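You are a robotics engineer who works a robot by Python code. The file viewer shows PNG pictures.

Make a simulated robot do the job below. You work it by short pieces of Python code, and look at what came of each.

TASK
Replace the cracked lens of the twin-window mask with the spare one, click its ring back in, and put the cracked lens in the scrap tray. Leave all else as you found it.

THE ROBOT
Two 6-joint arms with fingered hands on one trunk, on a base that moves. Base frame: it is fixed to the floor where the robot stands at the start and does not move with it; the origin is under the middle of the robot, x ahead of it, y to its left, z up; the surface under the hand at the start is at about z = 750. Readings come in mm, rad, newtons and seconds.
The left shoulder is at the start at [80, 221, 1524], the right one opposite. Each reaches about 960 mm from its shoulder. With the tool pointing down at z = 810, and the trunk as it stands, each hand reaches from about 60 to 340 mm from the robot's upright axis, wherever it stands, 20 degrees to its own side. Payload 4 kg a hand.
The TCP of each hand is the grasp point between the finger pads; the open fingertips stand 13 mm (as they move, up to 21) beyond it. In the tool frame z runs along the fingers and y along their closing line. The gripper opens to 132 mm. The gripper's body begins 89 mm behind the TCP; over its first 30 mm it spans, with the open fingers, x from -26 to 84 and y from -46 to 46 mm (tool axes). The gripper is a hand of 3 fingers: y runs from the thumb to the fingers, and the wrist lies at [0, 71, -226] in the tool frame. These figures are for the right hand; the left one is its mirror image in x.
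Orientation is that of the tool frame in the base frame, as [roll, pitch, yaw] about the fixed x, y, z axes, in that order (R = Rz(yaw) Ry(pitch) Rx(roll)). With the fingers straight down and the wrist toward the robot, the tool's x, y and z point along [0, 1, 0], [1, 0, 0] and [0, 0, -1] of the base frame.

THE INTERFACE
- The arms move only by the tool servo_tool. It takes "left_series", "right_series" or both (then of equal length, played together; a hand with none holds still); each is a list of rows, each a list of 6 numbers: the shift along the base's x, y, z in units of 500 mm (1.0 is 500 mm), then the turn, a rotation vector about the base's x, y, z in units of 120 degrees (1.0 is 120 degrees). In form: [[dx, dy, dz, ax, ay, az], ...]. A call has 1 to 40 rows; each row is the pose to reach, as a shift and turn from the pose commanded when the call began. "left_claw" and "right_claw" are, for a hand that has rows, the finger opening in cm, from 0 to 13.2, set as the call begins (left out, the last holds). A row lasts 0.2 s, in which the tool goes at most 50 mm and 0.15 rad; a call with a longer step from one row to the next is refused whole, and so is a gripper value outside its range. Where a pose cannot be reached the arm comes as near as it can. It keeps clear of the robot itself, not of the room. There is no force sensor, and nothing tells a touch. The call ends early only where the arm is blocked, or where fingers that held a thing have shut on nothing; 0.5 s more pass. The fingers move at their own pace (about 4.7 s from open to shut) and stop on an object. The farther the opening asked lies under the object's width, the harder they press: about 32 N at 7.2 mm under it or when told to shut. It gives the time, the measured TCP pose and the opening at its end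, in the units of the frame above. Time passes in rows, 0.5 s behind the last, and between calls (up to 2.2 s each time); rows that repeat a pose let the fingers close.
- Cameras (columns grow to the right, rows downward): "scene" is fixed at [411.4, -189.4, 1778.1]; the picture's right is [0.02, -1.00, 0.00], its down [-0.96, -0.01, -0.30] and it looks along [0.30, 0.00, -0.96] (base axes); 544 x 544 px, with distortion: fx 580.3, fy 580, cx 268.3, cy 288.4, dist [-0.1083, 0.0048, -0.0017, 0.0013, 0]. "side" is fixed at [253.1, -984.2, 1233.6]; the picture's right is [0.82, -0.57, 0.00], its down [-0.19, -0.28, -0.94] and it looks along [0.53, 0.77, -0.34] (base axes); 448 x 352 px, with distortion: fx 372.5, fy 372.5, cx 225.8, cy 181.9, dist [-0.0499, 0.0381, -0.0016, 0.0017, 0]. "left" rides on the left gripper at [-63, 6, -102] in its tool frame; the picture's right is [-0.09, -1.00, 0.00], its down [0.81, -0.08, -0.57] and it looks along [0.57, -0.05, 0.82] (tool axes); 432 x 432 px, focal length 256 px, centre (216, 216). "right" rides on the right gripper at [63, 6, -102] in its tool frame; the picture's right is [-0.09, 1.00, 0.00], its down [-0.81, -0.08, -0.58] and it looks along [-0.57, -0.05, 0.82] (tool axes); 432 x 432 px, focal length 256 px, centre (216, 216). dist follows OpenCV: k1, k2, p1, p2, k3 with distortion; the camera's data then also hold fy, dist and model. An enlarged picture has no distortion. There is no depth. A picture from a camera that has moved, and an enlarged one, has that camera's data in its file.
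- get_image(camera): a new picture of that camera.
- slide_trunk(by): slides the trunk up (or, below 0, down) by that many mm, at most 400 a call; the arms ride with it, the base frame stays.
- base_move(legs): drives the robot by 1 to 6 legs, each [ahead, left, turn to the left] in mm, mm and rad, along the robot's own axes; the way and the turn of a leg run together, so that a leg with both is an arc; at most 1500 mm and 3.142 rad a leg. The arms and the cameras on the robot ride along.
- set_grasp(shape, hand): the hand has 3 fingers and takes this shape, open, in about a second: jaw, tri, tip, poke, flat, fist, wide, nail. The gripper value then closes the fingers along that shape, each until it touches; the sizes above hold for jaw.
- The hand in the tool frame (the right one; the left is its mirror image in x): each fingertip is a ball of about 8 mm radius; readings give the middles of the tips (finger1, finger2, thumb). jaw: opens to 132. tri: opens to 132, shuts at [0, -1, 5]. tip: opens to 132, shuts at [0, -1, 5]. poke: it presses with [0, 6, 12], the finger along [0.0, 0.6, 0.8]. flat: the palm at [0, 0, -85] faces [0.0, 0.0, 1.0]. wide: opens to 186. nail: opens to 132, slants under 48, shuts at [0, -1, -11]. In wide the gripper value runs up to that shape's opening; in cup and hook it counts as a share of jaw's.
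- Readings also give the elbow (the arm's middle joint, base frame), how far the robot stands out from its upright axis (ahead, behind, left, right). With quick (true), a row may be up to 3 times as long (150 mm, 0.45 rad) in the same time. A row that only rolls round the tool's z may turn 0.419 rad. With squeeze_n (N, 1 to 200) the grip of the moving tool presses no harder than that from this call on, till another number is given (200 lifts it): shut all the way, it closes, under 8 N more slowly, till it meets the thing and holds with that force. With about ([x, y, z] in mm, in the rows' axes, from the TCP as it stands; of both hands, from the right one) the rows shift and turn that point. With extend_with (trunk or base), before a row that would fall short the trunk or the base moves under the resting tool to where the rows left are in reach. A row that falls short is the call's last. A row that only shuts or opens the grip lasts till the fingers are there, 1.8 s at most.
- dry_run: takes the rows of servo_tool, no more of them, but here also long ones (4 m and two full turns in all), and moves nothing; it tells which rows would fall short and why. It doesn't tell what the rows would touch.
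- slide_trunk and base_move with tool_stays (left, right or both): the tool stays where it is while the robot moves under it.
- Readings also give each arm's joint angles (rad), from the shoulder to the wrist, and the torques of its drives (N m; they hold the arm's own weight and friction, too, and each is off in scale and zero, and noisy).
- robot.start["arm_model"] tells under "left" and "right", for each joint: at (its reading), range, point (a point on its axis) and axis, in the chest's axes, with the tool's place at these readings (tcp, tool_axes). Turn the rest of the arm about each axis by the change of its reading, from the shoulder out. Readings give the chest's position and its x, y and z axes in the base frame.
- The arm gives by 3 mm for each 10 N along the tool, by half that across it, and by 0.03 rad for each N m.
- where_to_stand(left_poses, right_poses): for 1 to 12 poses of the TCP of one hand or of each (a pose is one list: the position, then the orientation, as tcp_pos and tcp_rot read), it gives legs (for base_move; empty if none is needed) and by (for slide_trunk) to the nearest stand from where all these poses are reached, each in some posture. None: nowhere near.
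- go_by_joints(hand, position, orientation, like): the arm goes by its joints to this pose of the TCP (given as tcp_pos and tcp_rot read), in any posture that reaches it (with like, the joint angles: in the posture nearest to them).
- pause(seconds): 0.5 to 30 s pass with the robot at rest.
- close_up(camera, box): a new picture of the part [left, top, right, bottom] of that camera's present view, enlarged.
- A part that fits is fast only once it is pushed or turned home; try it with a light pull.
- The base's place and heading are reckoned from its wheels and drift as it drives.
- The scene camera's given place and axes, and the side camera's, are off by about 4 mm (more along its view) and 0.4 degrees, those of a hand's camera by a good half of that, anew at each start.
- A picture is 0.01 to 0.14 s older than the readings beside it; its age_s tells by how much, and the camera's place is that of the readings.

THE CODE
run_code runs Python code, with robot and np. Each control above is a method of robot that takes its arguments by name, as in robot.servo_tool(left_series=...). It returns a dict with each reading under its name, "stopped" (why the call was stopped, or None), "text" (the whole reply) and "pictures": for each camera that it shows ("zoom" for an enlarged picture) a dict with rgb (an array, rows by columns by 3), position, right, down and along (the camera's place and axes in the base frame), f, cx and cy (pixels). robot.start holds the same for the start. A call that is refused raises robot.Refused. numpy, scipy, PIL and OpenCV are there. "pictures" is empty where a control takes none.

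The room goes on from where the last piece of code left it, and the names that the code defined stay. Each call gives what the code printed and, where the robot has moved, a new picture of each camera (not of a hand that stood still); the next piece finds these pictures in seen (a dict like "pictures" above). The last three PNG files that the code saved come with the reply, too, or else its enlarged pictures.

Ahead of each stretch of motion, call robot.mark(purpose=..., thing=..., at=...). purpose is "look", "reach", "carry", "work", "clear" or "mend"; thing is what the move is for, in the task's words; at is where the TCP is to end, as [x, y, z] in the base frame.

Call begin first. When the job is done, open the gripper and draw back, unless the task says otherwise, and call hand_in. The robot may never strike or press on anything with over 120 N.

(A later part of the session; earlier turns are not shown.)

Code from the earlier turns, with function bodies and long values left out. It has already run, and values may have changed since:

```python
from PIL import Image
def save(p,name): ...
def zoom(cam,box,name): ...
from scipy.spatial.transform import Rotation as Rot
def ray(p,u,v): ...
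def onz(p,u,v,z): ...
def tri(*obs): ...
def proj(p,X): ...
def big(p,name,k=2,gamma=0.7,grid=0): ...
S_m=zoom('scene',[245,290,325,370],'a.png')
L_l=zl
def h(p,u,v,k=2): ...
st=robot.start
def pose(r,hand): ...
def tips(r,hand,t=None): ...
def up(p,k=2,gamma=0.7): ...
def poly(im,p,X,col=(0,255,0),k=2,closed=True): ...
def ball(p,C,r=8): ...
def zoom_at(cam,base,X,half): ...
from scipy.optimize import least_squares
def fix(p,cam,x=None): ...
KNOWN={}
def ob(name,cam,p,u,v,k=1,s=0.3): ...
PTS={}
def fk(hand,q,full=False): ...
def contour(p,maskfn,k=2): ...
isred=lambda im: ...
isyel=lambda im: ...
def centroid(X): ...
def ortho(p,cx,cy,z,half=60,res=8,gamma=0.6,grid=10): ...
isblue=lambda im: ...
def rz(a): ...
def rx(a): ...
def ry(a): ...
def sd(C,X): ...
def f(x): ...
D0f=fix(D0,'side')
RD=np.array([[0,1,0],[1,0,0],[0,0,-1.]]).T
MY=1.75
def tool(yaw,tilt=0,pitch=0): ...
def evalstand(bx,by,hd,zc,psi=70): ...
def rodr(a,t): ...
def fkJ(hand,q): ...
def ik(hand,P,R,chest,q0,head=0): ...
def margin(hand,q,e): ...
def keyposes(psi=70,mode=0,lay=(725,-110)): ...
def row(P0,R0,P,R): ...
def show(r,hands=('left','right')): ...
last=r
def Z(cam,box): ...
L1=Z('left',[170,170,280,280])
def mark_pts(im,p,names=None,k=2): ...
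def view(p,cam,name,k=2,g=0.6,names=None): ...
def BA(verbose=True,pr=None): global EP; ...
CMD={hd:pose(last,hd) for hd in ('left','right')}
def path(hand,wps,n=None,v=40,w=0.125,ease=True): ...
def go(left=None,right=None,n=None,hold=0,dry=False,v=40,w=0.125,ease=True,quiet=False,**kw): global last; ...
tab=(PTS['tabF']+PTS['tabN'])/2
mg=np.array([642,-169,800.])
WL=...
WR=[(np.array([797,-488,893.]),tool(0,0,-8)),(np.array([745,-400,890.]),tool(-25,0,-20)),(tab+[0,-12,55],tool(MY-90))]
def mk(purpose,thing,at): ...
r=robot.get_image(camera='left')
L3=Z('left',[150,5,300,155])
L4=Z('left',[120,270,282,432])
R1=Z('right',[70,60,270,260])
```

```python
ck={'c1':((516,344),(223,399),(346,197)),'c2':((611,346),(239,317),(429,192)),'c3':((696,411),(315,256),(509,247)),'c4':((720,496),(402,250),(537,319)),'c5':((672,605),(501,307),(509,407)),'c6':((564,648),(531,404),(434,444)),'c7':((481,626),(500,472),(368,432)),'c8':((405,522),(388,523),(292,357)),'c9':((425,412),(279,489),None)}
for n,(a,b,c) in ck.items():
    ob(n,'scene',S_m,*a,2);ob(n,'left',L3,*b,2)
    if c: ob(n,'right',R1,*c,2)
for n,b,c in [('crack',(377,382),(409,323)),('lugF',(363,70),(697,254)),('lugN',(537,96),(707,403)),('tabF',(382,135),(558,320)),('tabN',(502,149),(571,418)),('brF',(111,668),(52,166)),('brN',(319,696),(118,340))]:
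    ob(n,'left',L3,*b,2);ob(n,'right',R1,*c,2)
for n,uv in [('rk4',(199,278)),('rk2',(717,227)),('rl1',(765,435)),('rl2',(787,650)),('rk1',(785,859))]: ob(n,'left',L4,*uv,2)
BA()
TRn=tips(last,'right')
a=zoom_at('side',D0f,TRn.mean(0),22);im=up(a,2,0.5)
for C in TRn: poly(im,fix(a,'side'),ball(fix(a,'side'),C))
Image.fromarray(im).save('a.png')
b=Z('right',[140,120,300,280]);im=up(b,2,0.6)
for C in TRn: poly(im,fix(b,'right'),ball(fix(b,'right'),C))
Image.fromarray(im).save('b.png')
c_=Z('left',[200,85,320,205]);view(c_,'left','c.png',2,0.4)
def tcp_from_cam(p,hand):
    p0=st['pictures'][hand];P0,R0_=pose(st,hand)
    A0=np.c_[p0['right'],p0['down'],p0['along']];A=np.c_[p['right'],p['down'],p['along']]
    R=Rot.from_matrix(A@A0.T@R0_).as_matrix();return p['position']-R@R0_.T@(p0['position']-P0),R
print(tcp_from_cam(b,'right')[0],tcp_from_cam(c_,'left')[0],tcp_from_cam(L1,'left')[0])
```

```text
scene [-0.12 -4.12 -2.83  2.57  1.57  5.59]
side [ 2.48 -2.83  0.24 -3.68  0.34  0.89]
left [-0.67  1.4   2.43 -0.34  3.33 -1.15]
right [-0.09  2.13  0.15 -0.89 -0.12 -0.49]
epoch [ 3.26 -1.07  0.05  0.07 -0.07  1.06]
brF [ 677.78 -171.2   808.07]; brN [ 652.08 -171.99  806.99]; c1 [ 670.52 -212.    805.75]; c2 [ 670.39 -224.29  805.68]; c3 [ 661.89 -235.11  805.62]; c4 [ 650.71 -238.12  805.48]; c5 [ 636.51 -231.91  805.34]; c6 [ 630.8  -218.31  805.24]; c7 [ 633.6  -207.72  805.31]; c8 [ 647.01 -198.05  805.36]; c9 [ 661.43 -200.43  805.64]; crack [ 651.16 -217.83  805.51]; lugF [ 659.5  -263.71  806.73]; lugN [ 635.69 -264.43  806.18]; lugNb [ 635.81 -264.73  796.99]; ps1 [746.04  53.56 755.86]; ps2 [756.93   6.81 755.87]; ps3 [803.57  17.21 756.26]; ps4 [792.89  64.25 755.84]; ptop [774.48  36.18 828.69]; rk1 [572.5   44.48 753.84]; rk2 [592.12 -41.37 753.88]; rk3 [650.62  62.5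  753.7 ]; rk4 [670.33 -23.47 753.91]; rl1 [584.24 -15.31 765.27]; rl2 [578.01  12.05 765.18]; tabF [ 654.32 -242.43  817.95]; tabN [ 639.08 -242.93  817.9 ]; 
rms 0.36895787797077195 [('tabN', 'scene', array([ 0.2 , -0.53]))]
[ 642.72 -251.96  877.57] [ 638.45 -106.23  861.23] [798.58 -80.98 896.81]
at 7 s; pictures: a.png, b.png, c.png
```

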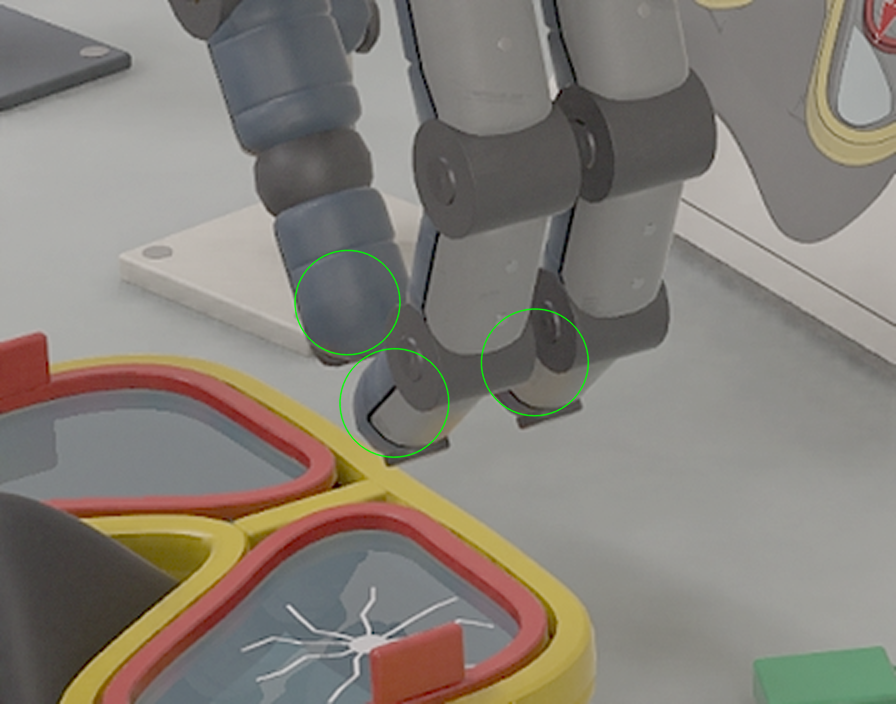

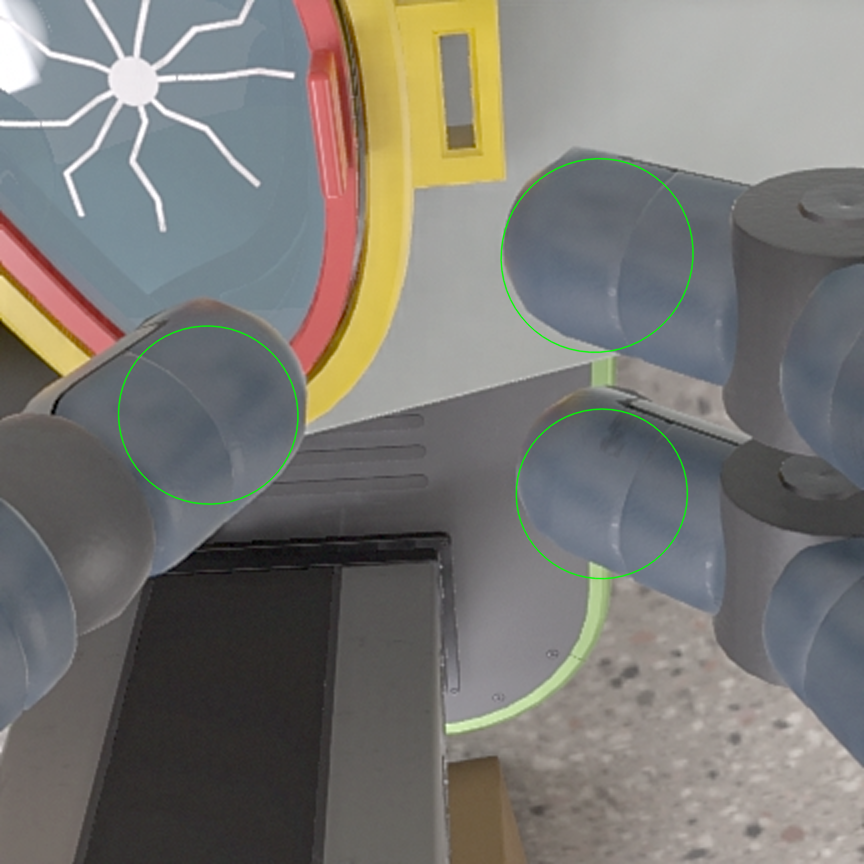

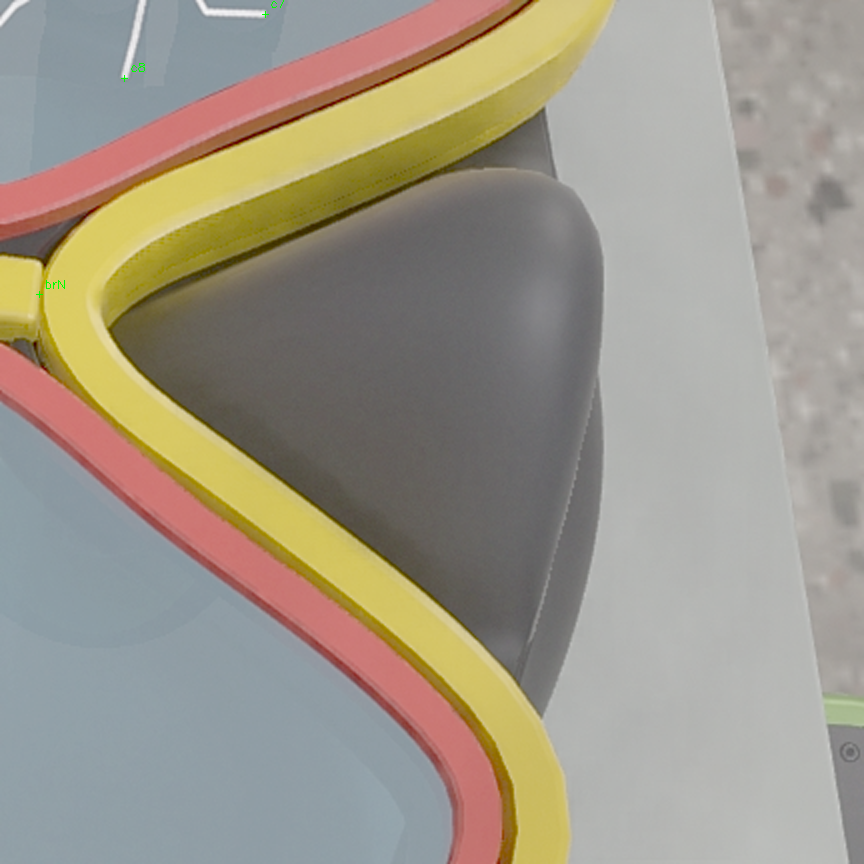

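```python
for hd in ('left','right'):
    P,R=pose(st,hd);p=st['pictures'][hd];print(hd,R.T@(p['position']-P),(R.T@np.c_[p['right'],p['down'],p['along']]).T.round(4).tolist())
    P,R=pose(last,hd)
    if hd in last['pictures']:
        p=last['pictures'][hd];print(' last',R.T@(p['position']-P),(R.T@np.c_[p['right'],p['down'],p['along']]).T.round(4).tolist())
    p=seen[hd];print(' seen',R.T@(p['position']-P),(R.T@np.c_[p['right'],p['down'],p['along']]).T.round(4).tolist())
print(L_l['position'],st['pictures']['left']['position'],L3['position'],seen['left']['position'])
r=robot.dry_run(left_series=[[0]*6],right_series=[[0]*6]);print(r['text'],r.keys())
print(tips(last,'left'),tips(last,'right'))
```

```text
left [ -64.3     4.22 -102.84] [[-0.0926, -0.9957, 0.0007], [0.8147, -0.0761, -0.5749], [0.5725, -0.0528, 0.8182]]
 seen [ -64.02    6.58 -100.91] [[-0.0924, -0.9957, -0.001], [0.8149, -0.0751, -0.5748], [0.5722, -0.0538, 0.8184]]
right [  64.02    6.32 -101.68] [[-0.0907, 0.9959, -0.0003], [-0.8134, -0.0743, -0.5769], [-0.5745, -0.0522, 0.8167]]
 seen [  63.92    6.37 -102.48] [[-0.0926, 0.9957, -0.0005], [-0.8144, -0.076, -0.5753], [-0.5729, -0.0529, 0.8179]]
[ 571.1  -31.3 1001.1] [ 571.1  -31.3 1001.1] [636.6 -79.1 979.5] [636.6 -79.1 979.5]
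every row is in reach
left fingertips at the last pose, as now bent (base frame): [[700.0, -114.0, 870.0], [700.0, -97.0, 852.0], [575.0, -114.0, 857.0]]
right fingertips at the last pose, as now bent (base frame): [[655.0, -268.0, 871.0], [631.0, -269.0, 871.0], [642.0, -234.0, 872.0]] dict_keys(['stopped', 'text', 'every row is in reach', 'left fingertips at the last pose, as now bent (base frame)', 'right fingertips at the last pose, as now bent (base frame)', 'pictures'])
[[ 699.22 -112.79  869.31]
 [ 697.88  -96.14  853.19]
 [ 573.05 -112.78  857.03]] [[ 654.9  -268.73  872.36]
 [ 630.51 -269.59  872.3 ]
 [ 641.82 -234.02  872.97]]
at 7 s; pictures: scene, side
```

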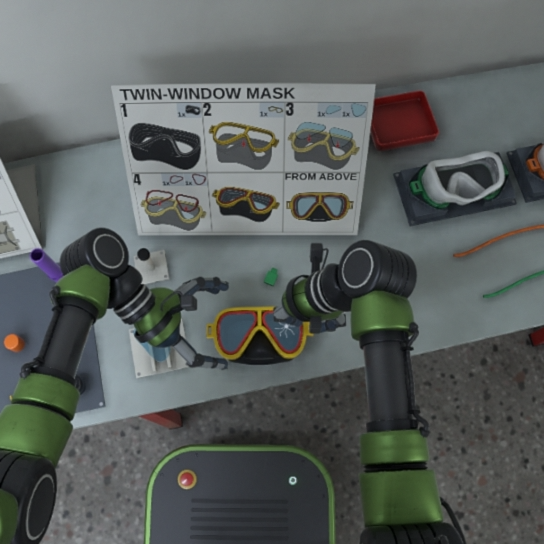

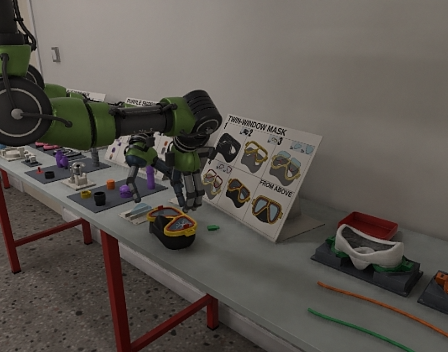

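```python
for hd in ('left','right'):
    P,R=pose(last,hd)
    T=np.array(r[hd+' fingertips at the last pose, as now bent (base frame)'])
    CMD[hd]=(P+(T-tips(last,hd)).mean(0),R);print(hd,CMD[hd][0])
tab=(PTS['tabF']+PTS['tabN'])/2
mg=np.array([641.5,-169,801.]);Rm=tool(MY,-45,2)
Rt=rz(MY)@rx(-3)@rz(-90)@RD
print(mg+np.array([[-12,51,4.7],[12,51,4.7],[0,-52,4.2]])@Rm.T)
print(np.array([[12,9,4.7],[-12,9,4.7],[0,-10,4.]])@Rt.T)
WL=[(mg+[0,25,30],Rm),(mg,Rm)];WR=[(tab+[0,0,17],Rt)]
go(WL,WR,dry=True,v=15);
```

```text
left [ 637.71 -106.3   862.52]
right [ 642.86 -251.55  875.69]
[[ 692.68 -180.51  804.91]
 [ 692.16 -163.54  787.93]
 [ 589.46 -172.28  799.32]]
[[ 12.28  -8.86  -4.22]
 [-11.71  -9.6   -4.22]
 [ -0.3    9.77  -4.52]]
left 8 margins [0.1  0.12 0.15 0.18 0.22 0.27 0.19 0.14] q [-0.28  0.36  0.    0.59  0.78 -1.66 -0.24]
right 8 margins [0.46 0.48 0.5  0.52 0.54 0.56 0.58 0.58] q [-0.09 -0.08  0.    1.52  0.65 -1.42  1.54]
every row is in reach
left fingertips at the last pose, as now bent (base frame): [[704.0, -181.0, 804.0], [704.0, -164.0, 787.0], [578.0, -172.0, 799.0]]
right fingertips at the last pose, as now bent (base frame): [[659.0, -260.0, 831.0], [635.0, -260.0, 831.0], [646.0, -225.0, 830.0]]
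at 7 s; pictures: scene, side
```

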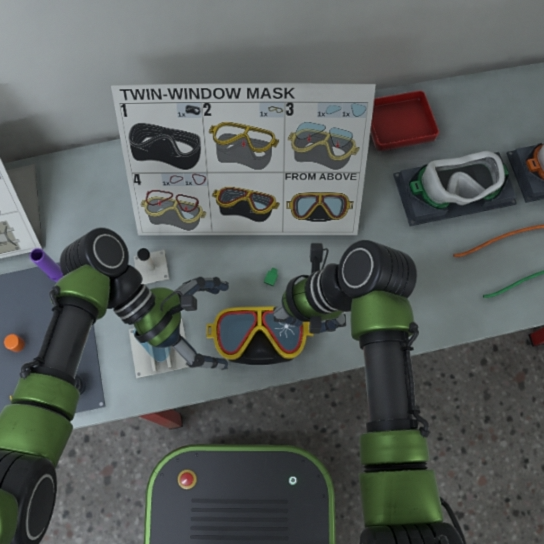

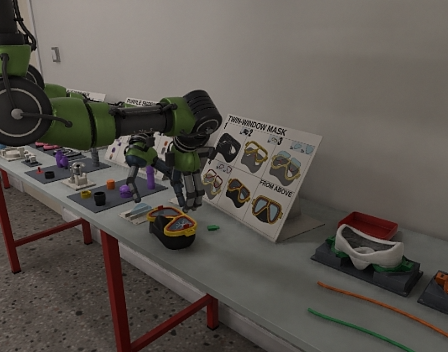

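```python
mk('reach','twin-window mask',mg)
go(WL,WR,v=15);
L5=Z('left',[70,0,370,300]);R2=Z('right',[110,80,310,280]);D2=Z('side',[145,195,209,245])
view(L5,'left','a.png');view(R2,'right','b.png');view(D2,'side','c.png')
```

```text
stopped: None t 8.9 chest [231.6, -116.0, 1524.9] base [230.4, -112.3, 0.008]
left [641.4, -169.3, 800.6] [-3.114, 0.786, 1.59] w 110.2 tips [[-11.7, 62.6, 5.5], [11.5, 61.9, 5.1], [0.3, -63.6, 4.5]] 
   q [-0.281, 0.333, 0.0, 0.648, 0.78, -1.674, -0.229] tau [-2.88, 13.5, 1.52, 5.83, 0.4, -0.52, -0.06]
right [645.7, -243.5, 835.2] [3.087, -0.003, 0.032] w 19.3 tips [[11.8, 17.1, 4.5], [-12.6, 17.2, 4.7], [-0.2, -18.0, 3.9]] 
   q [-0.101, -0.096, 0.0, 1.536, 0.649, -1.421, 1.55] tau [-0.79, 6.01, 0.45, 7.6, 0.5, 0.19, 0.08]
left meas-cmd [-0.1 -0.3 -0.4] [-0.03 -0.3  -0.35]
right meas-cmd [-1.   -0.82  0.28] [-0.12 -0.18  0.08]
at 9 s; pictures: scene, right, left, side, a.png, b.png, c.png
```

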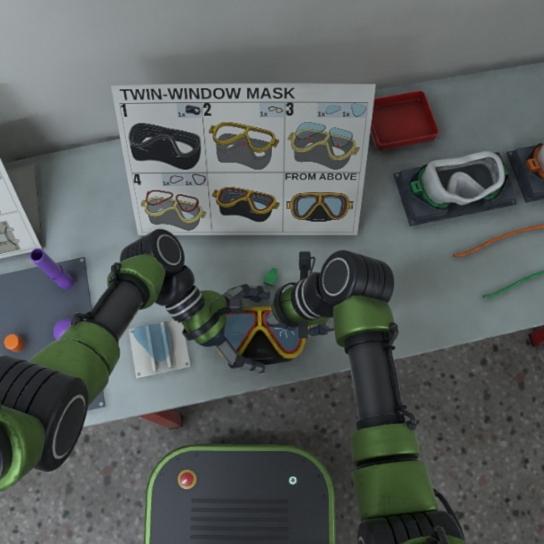

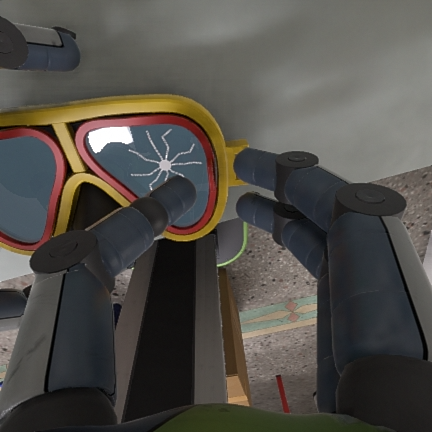

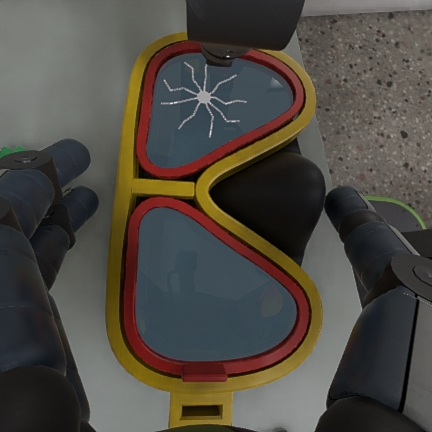

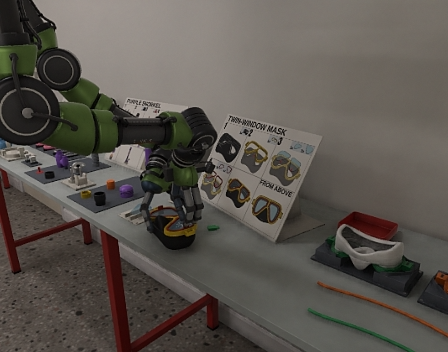

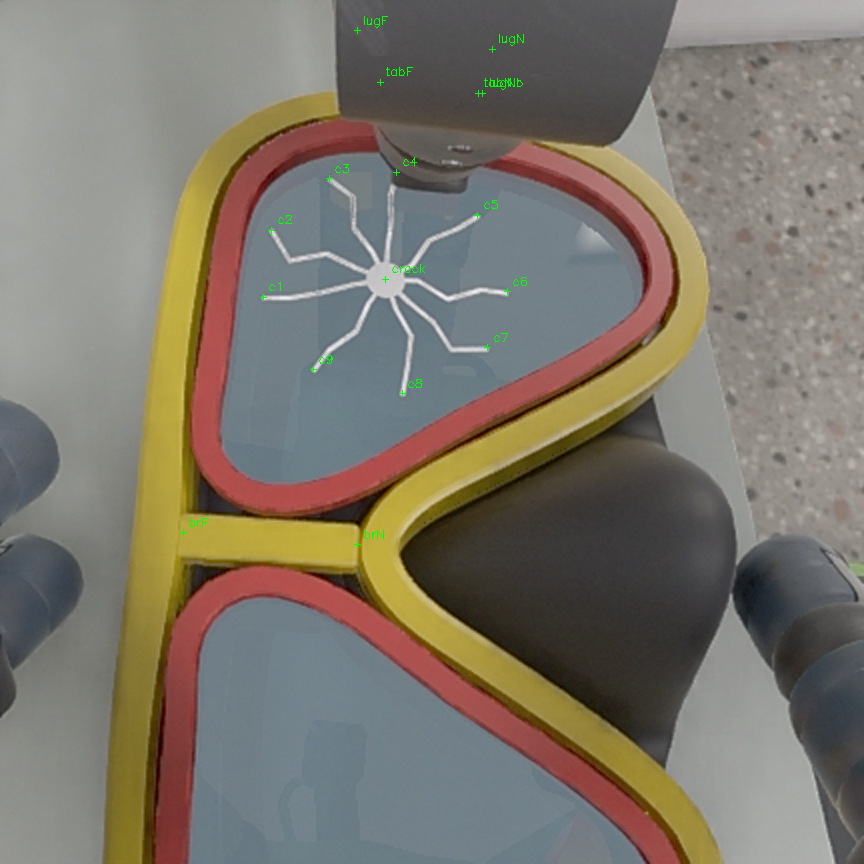

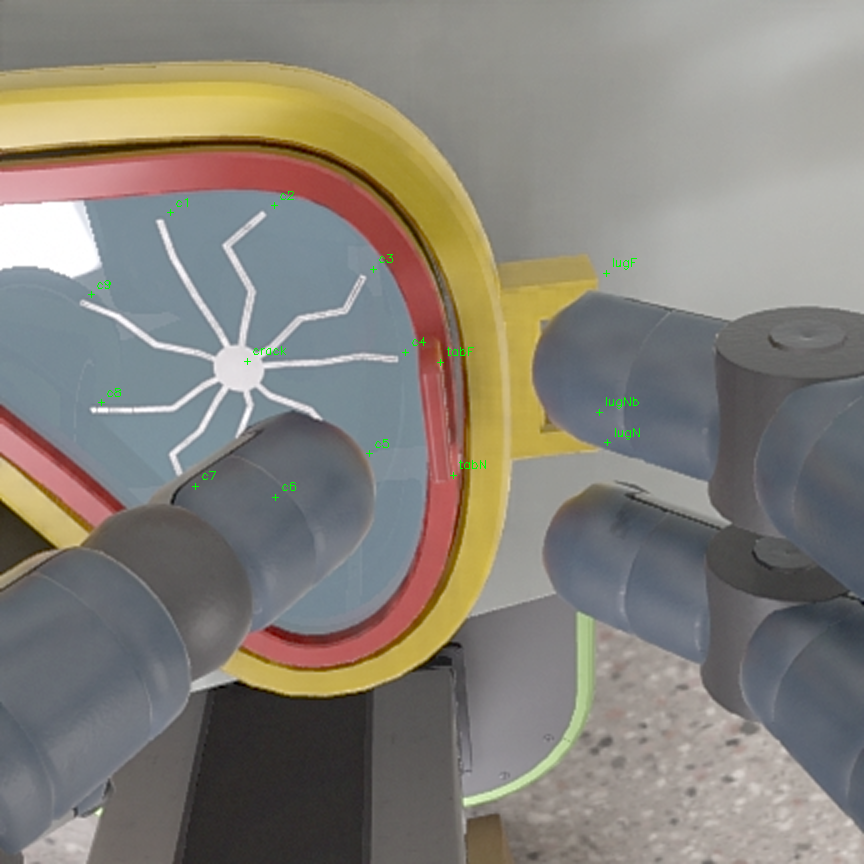

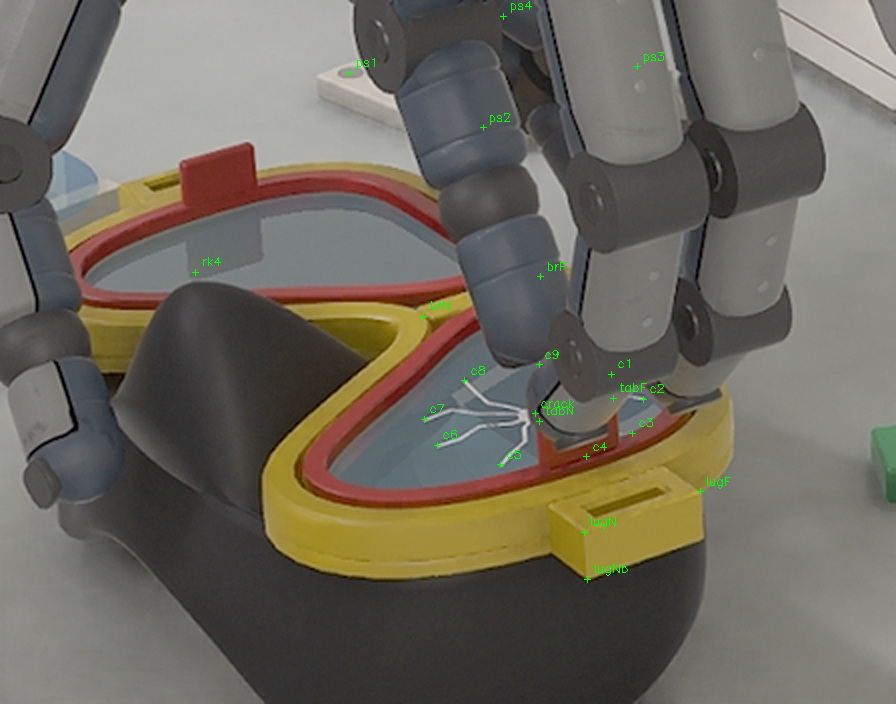

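```python
mk('reach','twin-window mask',mg)
go([(mg,Rm)],n=1,left_claw=7.0);
L6=Z('left',[70,0,370,300]);R3=Z('right',[20,40,280,300]);D3=Z('side',[145,195,209,245])
view(L6,'left','a.png');view(R3,'right','b.png');view(D3,'side','c.png')
```

```text
stopped: None t 10.1 chest [231.1, -116.1, 1524.8] base [230.3, -112.3, 0.008]
left [641.2, -169.3, 801.0] [-3.114, 0.786, 1.59] w 78.9 tips [[-12.0, 49.4, 5.1], [11.9, 45.0, 5.4], [0.7, -48.1, 3.4]] 
   q [-0.281, 0.333, 0.0, 0.646, 0.782, -1.674, -0.229] tau [-1.17, 14.1, 0.8, 5.2, 0.28, -0.18, -0.03]
left meas-cmd [-0.3 -0.3  0. ] [-0.03 -0.3  -0.35]
at 10 s; pictures: scene, left, side, a.png, b.png, c.png
```

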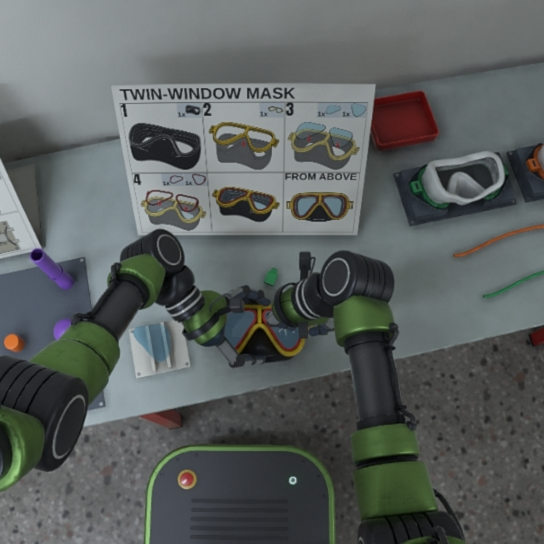

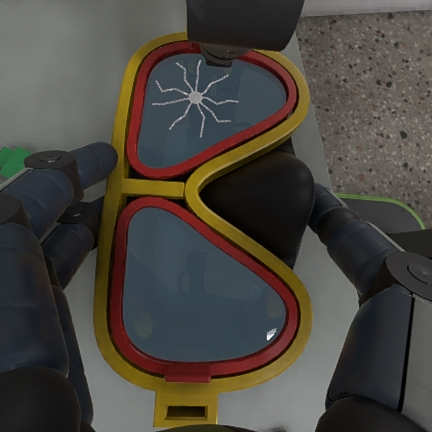

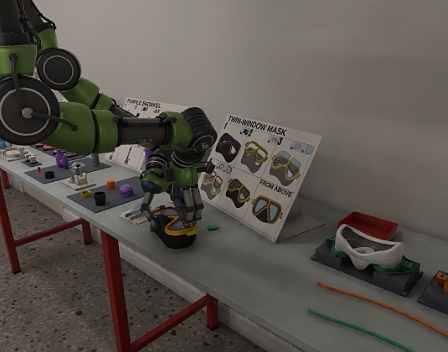

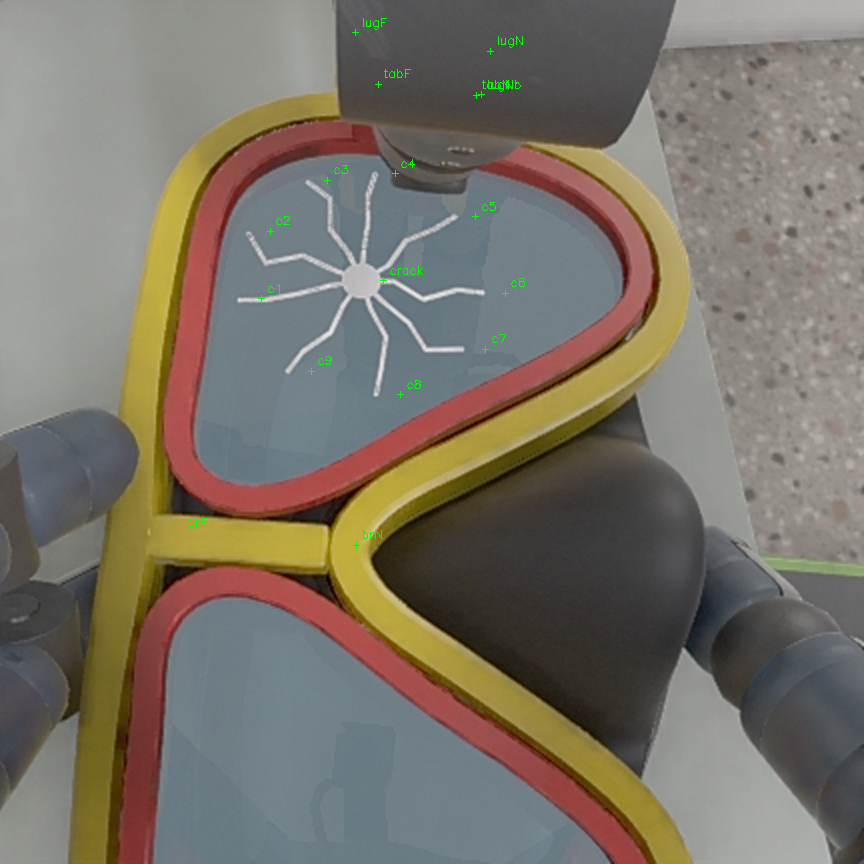

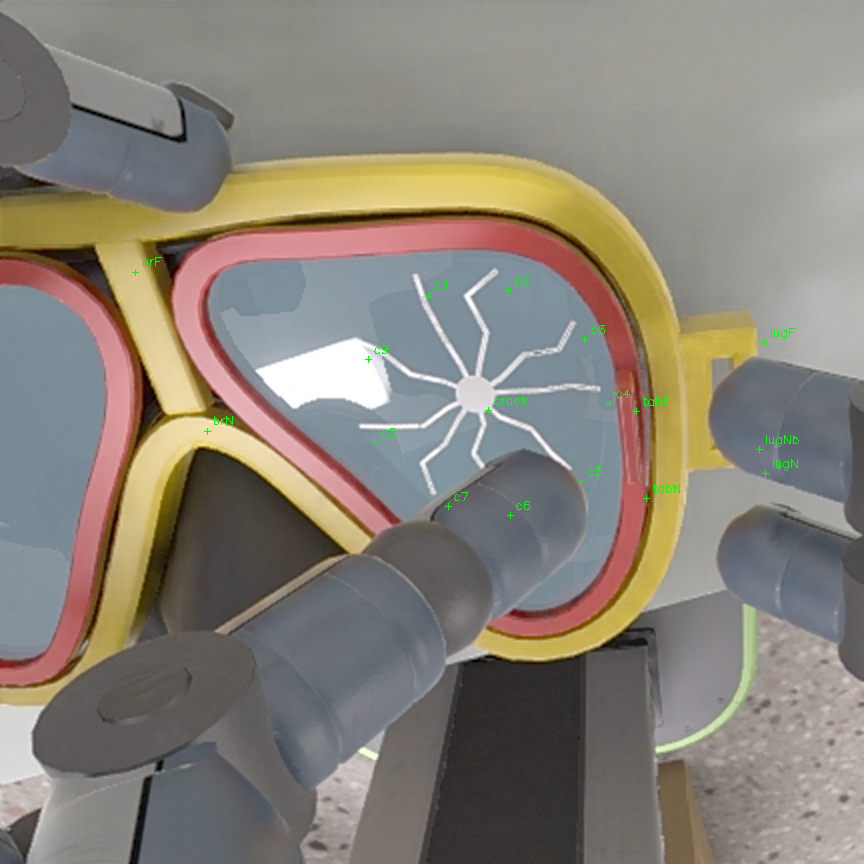

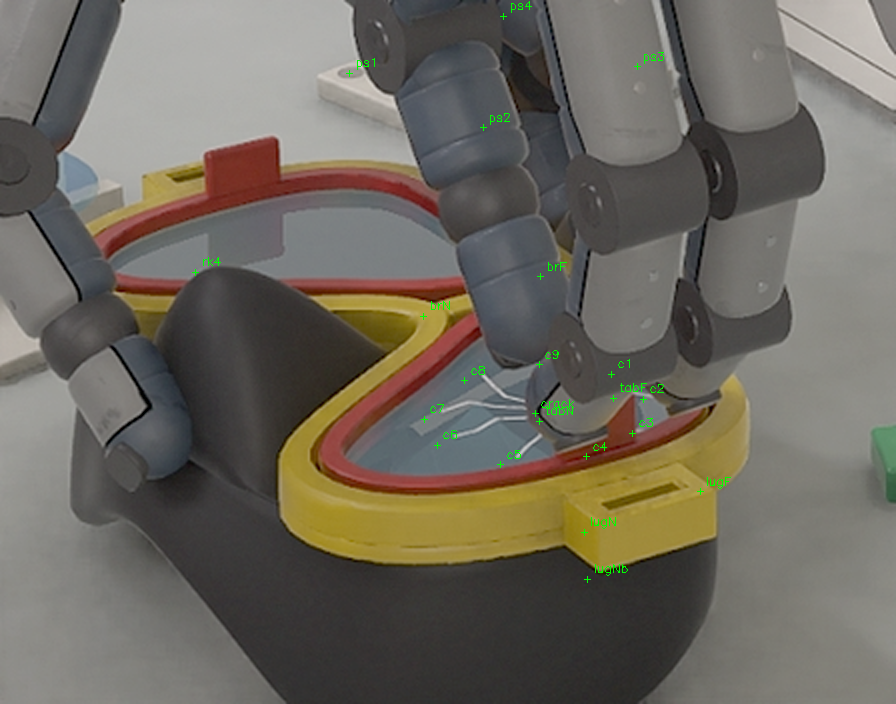

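```python
def px(uv,k=2): return (np.array(uv,float)+0.5)/k-0.5
def campnp(p,cam,obs,model=None,sp=1.0,sr=2.5,k=2):
    model=model or PTS
    q=fix(p,cam);X=np.array([model[n] for n in obs]);U=px(list(obs.values()),k)
    def f(x):
        qq=fix(q,cam,x);d=((X-qq['position'])@qq['along']/qq['f'])[:,None]
        return np.r_[((proj(qq,X)-U)*d/0.15).ravel(),x[:3]/sp,x[3:]/sr]
    s=least_squares(f,np.zeros(6));print('pnp',cam,s.x,'rms',0.15*np.sqrt((s.fun[:-6]**2).mean()));return fix(q,cam,s.x)
def withpose(p,q):
    p=dict(p)
    for a in ('position','right','down','along'): p[a]=q[a]
    return p
def rigid(views,model,c,x0=np.zeros(6),k=2):
    def f(x):
        R=Rot.from_rotvec(np.radians(x[3:])).as_matrix();r=[]
        for q,obs in views:
            X=(np.array([model[n] for n in obs])-c)@R.T+c+x[:3];d=((X-q['position'])@q['along']/q['f'])[:,None]
            r.append(((proj(q,X)-px(list(obs.values()),k))*d).ravel())
        return np.concatenate(r)
    s=least_squares(f,x0);print('rigid',s.x,'rms',np.sqrt((s.fun**2).mean()))
    R=Rot.from_rotvec(np.radians(s.x[3:])).as_matrix();return R,c+s.x[:3]-R@c
L5q=campnp(L5,'left',{'crack':(385,279),'c1':(263,298),'c2':(272,231),'c3':(329,179),'c5':(478,217),'c6':(508,293),'c7':(489,349),'c8':(403,395),'c9':(314,371),'brF':(184,532),'brN':(359,544)})
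R2q=campnp(R2,'right',{'crack':(239,367),'c1':(160,220),'c2':(265,213),'c3':(364,276),'c4':(398,359),'c8':(90,409),'c9':(81,301),'lugF':(598,280)})
Dq=fix(D2,'side')
MASK={n:PTS[n].copy() for n in PTS if n[0] in 'cblt' and n not in KNOWN}
MASK['ltF']=onz(Dq,*px((252,143)),818.0);MASK['ltN']=onz(Dq,*px((182,160)),817.7);print(MASK['ltF'],MASK['ltN'])
Rk,tk=rigid([(withpose(L6,L5q),{'crack':(361,280),'c1':(238,300),'c2':(248,233),'c3':(306,180),'c4':(376,172),'c5':(457,216),'c6':(485,293),'c7':(464,349),'c8':(376,396),'c9':(287,373),'brF':(151,534),'brN':(328,544)}),
 (withpose(R3,R2q),{'crack':(475,394),'c1':(415,274),'c2':(498,271),'c3':(574,322),'c4':(600,389),'c7':(434,494),'c8':(360,426),'lugF':(757,329)}),
 (fix(D3,'side'),{'ltF':(276,137),'ltN':(206,153),'lugF':(715,489),'lugN':(598,525),'lugNb':(604,570),'c7':(441,413),'c8':(482,376),'brN':(441,313)})],MASK,np.array([645,-172,805.]))
tab1=Rk@tab+tk;print('tab',tab,tab1,'lens',Rk@MASK['c4']+tk)
# true right TCP from its camera
def tcp_from_q(q,off,A0):
    A=np.c_[q['right'],q['down'],q['along']];R=Rot.from_matrix(A@A0.T).as_matrix();return q['position']-R@off,R
AN={'right':np.array([[-0.092,0.9957,0],[-0.8144,-0.0755,-0.5753],[-0.5729,-0.053,0.8179]]).T,'left':np.array([[-0.092,-0.9957,0],[0.8144,-0.0755,-0.5753],[0.5729,-0.053,0.8179]]).T}
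P,R=pose(last,'right');print(P,R.T@(R2q['position']-P),R.T@(R2['position']-P),R.T@(R3['position']-P))
print(tcp_from_q(R2q,np.array([62.1,6.1,-103.6]),AN['right'])[0],CMD['right'][0])
P,R=pose(last,'left');print(P,R.T@(L5q['position']-P),R.T@(L5['position']-P),R.T@(L6['position']-P))
# nails
print('thumb nail tip',tri((L5q,*px((431,190))),(Dq,*px((522,364)))))
print('finger2 nail corner',tri((R2q,*px((619,483))),(Dq,*px((551,449)))))
print(tips(last,'right'))
```

```text
pnp left [-0.25 -0.02 -0.08  0.85  0.88 -0.15] rms 0.10845275818011862
pnp right [ 0.8  -0.96  0.56  0.53  1.43 -0.37] rms 0.08060966065165208
[ 650.41 -102.2   818.  ] [ 635.6 -101.3  817.7]
rigid [ 4.41  0.55 -0.2  -0.1   1.1  -0.66] rms 0.20615682816735337
tab [ 646.7  -242.68  817.92] [ 650.54 -242.12  817.82] lens [ 654.36 -237.63  805.29]
[ 645.6 -243.7  835.1] [  62.13    5.76 -103.57] [  63.56    5.18 -103.48] [  63.45    5.47 -103.47]
[ 645.41 -243.69  835.18] [ 646.7  -242.68  834.92]
[ 641.2 -169.3  801. ] [ -61.62    6.89 -101.09] [ -64.17    6.2  -102.23] [ -64.38    6.09 -102.44]
thumb nail tip (array([ 645.71, -223.85,  819.44]), [0.23, 0.23])
finger2 nail corner (array([ 634.97, -262.46,  820.4 ]), [3.77, 3.77])
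[[ 657.96 -260.63  831.58]
 [ 633.58 -261.52  831.31]
 [ 644.85 -225.95  830.22]]
at 10 s; pictures: none, as the robot has not moved
```

```python
CMD['right']=(np.array([645.7,-243.6,835.1]),CMD['right'][1])
Rt=Rk@rz(MY)@rx(-5.5)@rz(-90)@RD
Pt=np.r_[tab1[:2],817.5]-Rt@np.array([0,-0.8,4.3]);print(Pt,Pt+np.array([[12,8.5,4.7],[-12,8.5,4.7],[0,-10,4.]])@Rt.T)
mk('reach','ring of the cracked lens',Pt)
go(right=[(Pt+[0,0,6],Rt),(Pt,Rt)],n=4,right_claw=1.3);
R4=Z('right',[130,100,290,260]);D4=Z('side',[162,205,207,240]);L7=Z('left',[150,0,270,120])
big(R4,'a.png',2,0.7);big(D4,'b.png',2,0.5);big(L7,'c.png',2,0.5)
```

```text
[ 650.63 -242.5   821.86] [[ 662.72 -251.19  817.78]
 [ 638.73 -251.64  818.24]
 [ 650.35 -232.94  816.9 ]]
stopped: None t 11.3 chest [231.3, -116.0, 1524.9] base [230.4, -112.3, 0.008]
right [650.2, -241.4, 823.3] [3.039, 0.017, 0.015] w 14.5 tips [[12.3, 13.6, 4.7], [-12.1, 13.3, 5.0], [0.2, -14.8, 4.5]] 
   q [-0.133, -0.061, 0.0, 1.471, 0.604, -1.382, 1.59] tau [-0.68, 6.59, 0.48, 7.32, 0.49, 0.09, 0.12]
right meas-cmd [-0.43  1.1   1.44] [-0.3  -0.13 -0.22]
at 11 s; pictures: scene, right, side, a.png, b.png, c.png
```

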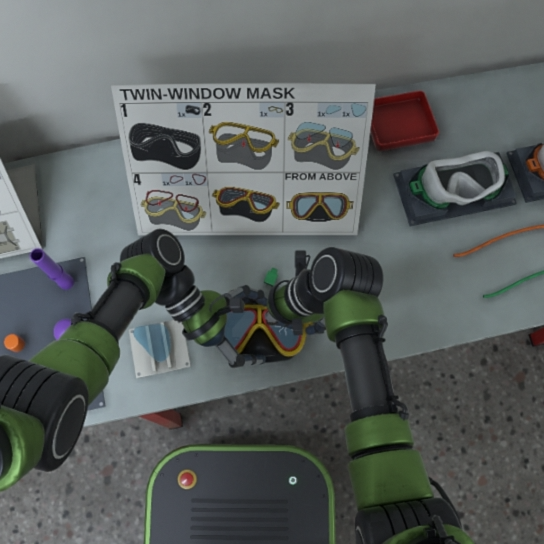

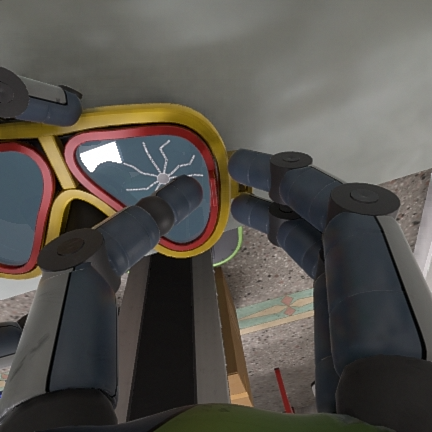

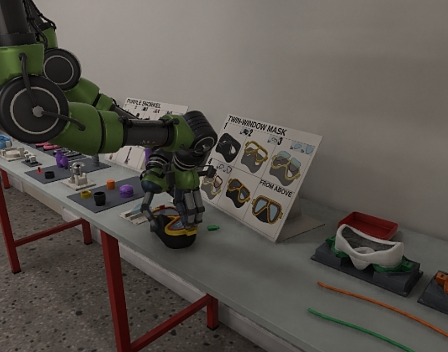

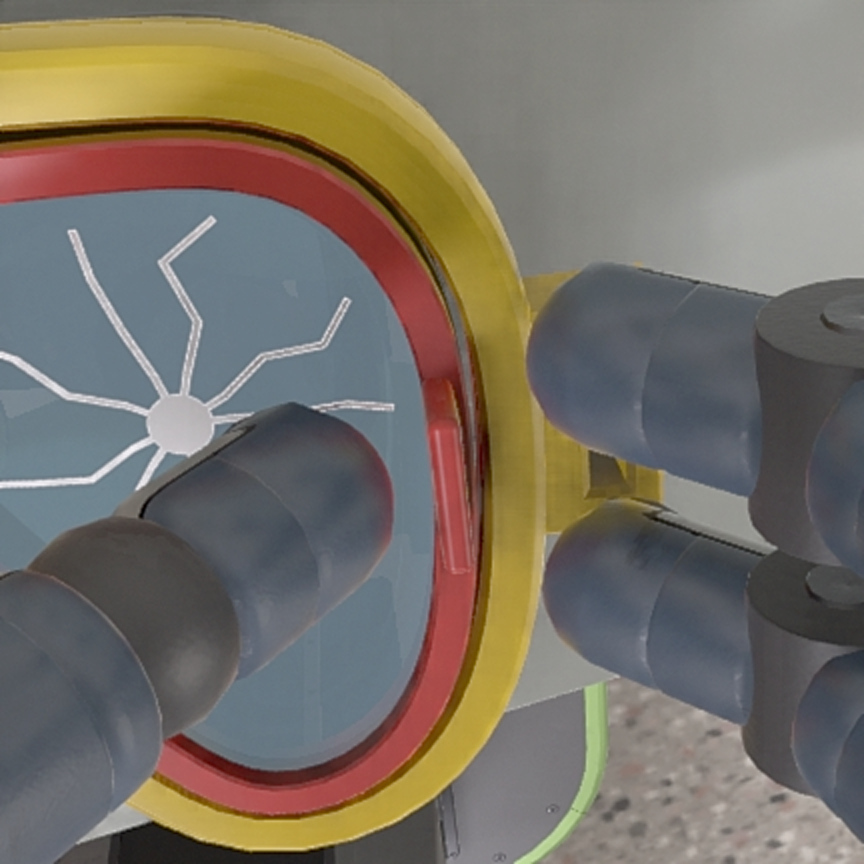

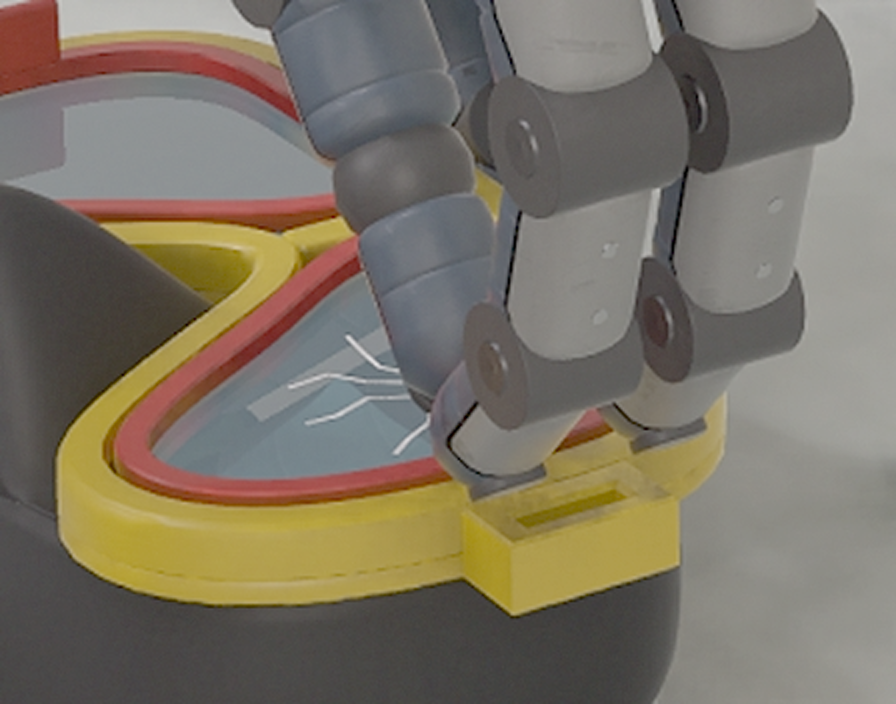

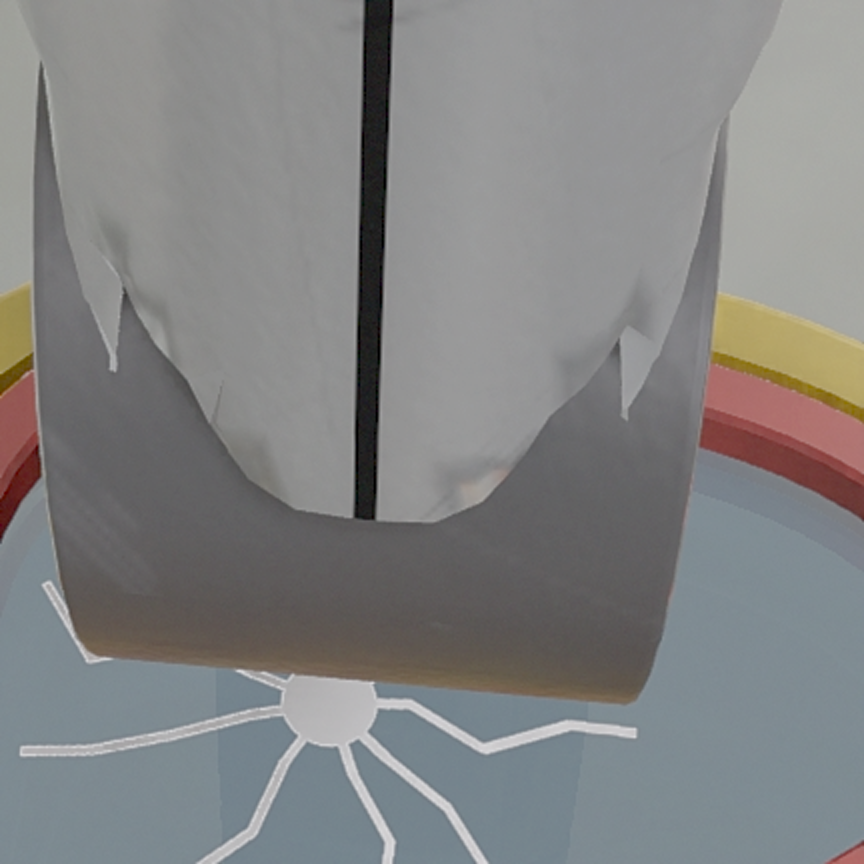

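```python
M1={n:Rk@X+tk for n,X in MASK.items()}
R4q=campnp(R4,'right',{'crack':(180,424),'c1':(72,230),'c2':(214,217),'c3':(348,298),'c4':(394,407),'tabF':(444,418),'tabN':(459,572),'lugN':(664,526)},M1)
OFF={'right':np.array([62.1,6.0,-103.6]),'left':np.array([-61.6,6.9,-101.0])}
P,R=tcp_from_q(R4q,OFF['right'],AN['right']);print(P,[R.T@(M1[n]-P) for n in ('tabF','tabN')],P+np.array(last['right_fingertips'])@R.T)
im=up(R4)
for C in P+np.array(last['right_fingertips'])@R.T: poly(im,R4q,ball(R4q,C))
Image.fromarray(im).save('a.png')
im=up(D4,2,0.5);q=fix(D4,'side')
for C in P+np.array(last['right_fingertips'])@R.T: poly(im,q,ball(q,C))
poly(im,q,np.array([M1['lugF'],M1['lugN'],M1['lugNb']]),closed=False)
Image.fromarray(im).save('b.png')
for uv in [(471,499),(549,479),(632,451),(706,431)]:
    o,d=ray(q,*px(uv));print([o+d*(y-o[1])/d[1] for y in (-252,-255,-259)])
```

```text
pnp right [ 0.58  0.23  0.87  4.   -0.79 -4.86] rms 0.2775397124175604
[ 650.61 -242.35  822.58] [array([ 7.62, -0.71,  4.73]), array([-7.63, -0.69,  4.7 ])] [[ 663.15 -256.09  819.07]
 [ 638.75 -256.32  819.08]
 [ 650.44 -228.06  816.65]]
[array([ 639.91, -252.  ,  807.91]), array([ 638.33, -255.  ,  809.66]), array([ 636.24, -259.  ,  812.  ])]
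[array([ 651.  , -252.  ,  807.43]), array([ 649.38, -255.  ,  809.18]), array([ 647.22, -259.  ,  811.52])]
[array([ 662.99, -252.  ,  807.84]), array([ 661.32, -255.  ,  809.6 ]), array([ 659.1 , -259.  ,  811.94])]
[array([ 673.8 , -252.  ,  807.52]), array([ 672.09, -255.  ,  809.28]), array([ 669.81, -259.  ,  811.62])]
at 11 s; pictures: a.png, b.png
```

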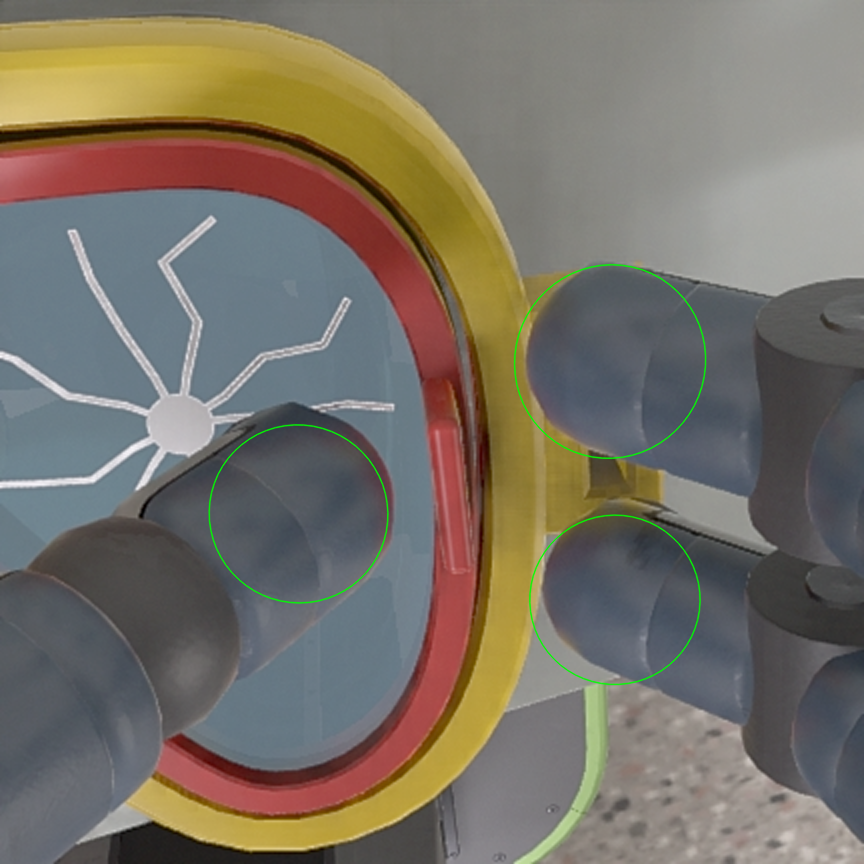

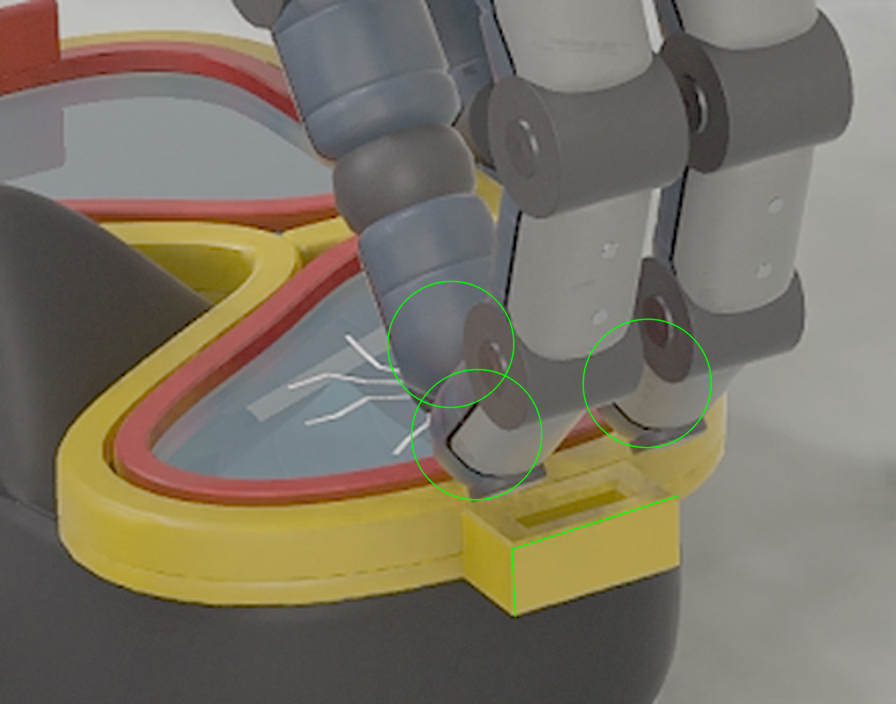

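```python
Pt2=Pt+[-1.0,0.3,-1.2]
mk('reach','ring of the cracked lens',Pt2)
go(right=[(Pt2,Rt)],n=2,right_claw=0.7);
go(right=[(Pt2,Rt)],n=1,right_claw=0.0);
R5=Z('right',[130,100,290,260]);D5=Z('side',[162,205,207,240])
big(R5,'a.png',2,0.7);big(D5,'b.png',2,0.5)
```

```text
stopped: None t 12.6 chest [231.6, -116.4, 1524.4] base [230.4, -112.3, 0.008]
right [650.4, -239.9, 824.7] [3.039, 0.017, 0.015] w 7.8 tips [[12.3, 5.6, 2.7], [-12.1, 6.0, 2.5], [0.1, -3.1, -0.4]] 
   q [-0.134, -0.061, 0.0, 1.473, 0.606, -1.384, 1.592] tau [-1.03, 5.26, 0.9, 5.11, -0.03, 0.26, 0.01]
right meas-cmd [0.77 2.3  4.04] [-0.3  -0.13 -0.22]
stopped: None t 13.7 chest [231.4, -116.3, 1524.3] base [230.4, -112.3, 0.008]
right [650.5, -239.5, 825.1] [3.041, 0.016, 0.015] w 5.6 tips [[12.3, 5.6, 2.7], [-12.2, 7.5, 2.1], [-0.3, -2.4, -1.2]] 
   q [-0.134, -0.061, 0.0, 1.475, 0.607, -1.384, 1.592] tau [-0.2, 3.02, 1.04, 4.84, -0.59, 0.23, 0.04]
right meas-cmd [0.87 2.7  4.44] [-0.18 -0.19 -0.22]
at 14 s; pictures: scene, right, side, a.png, b.png
```

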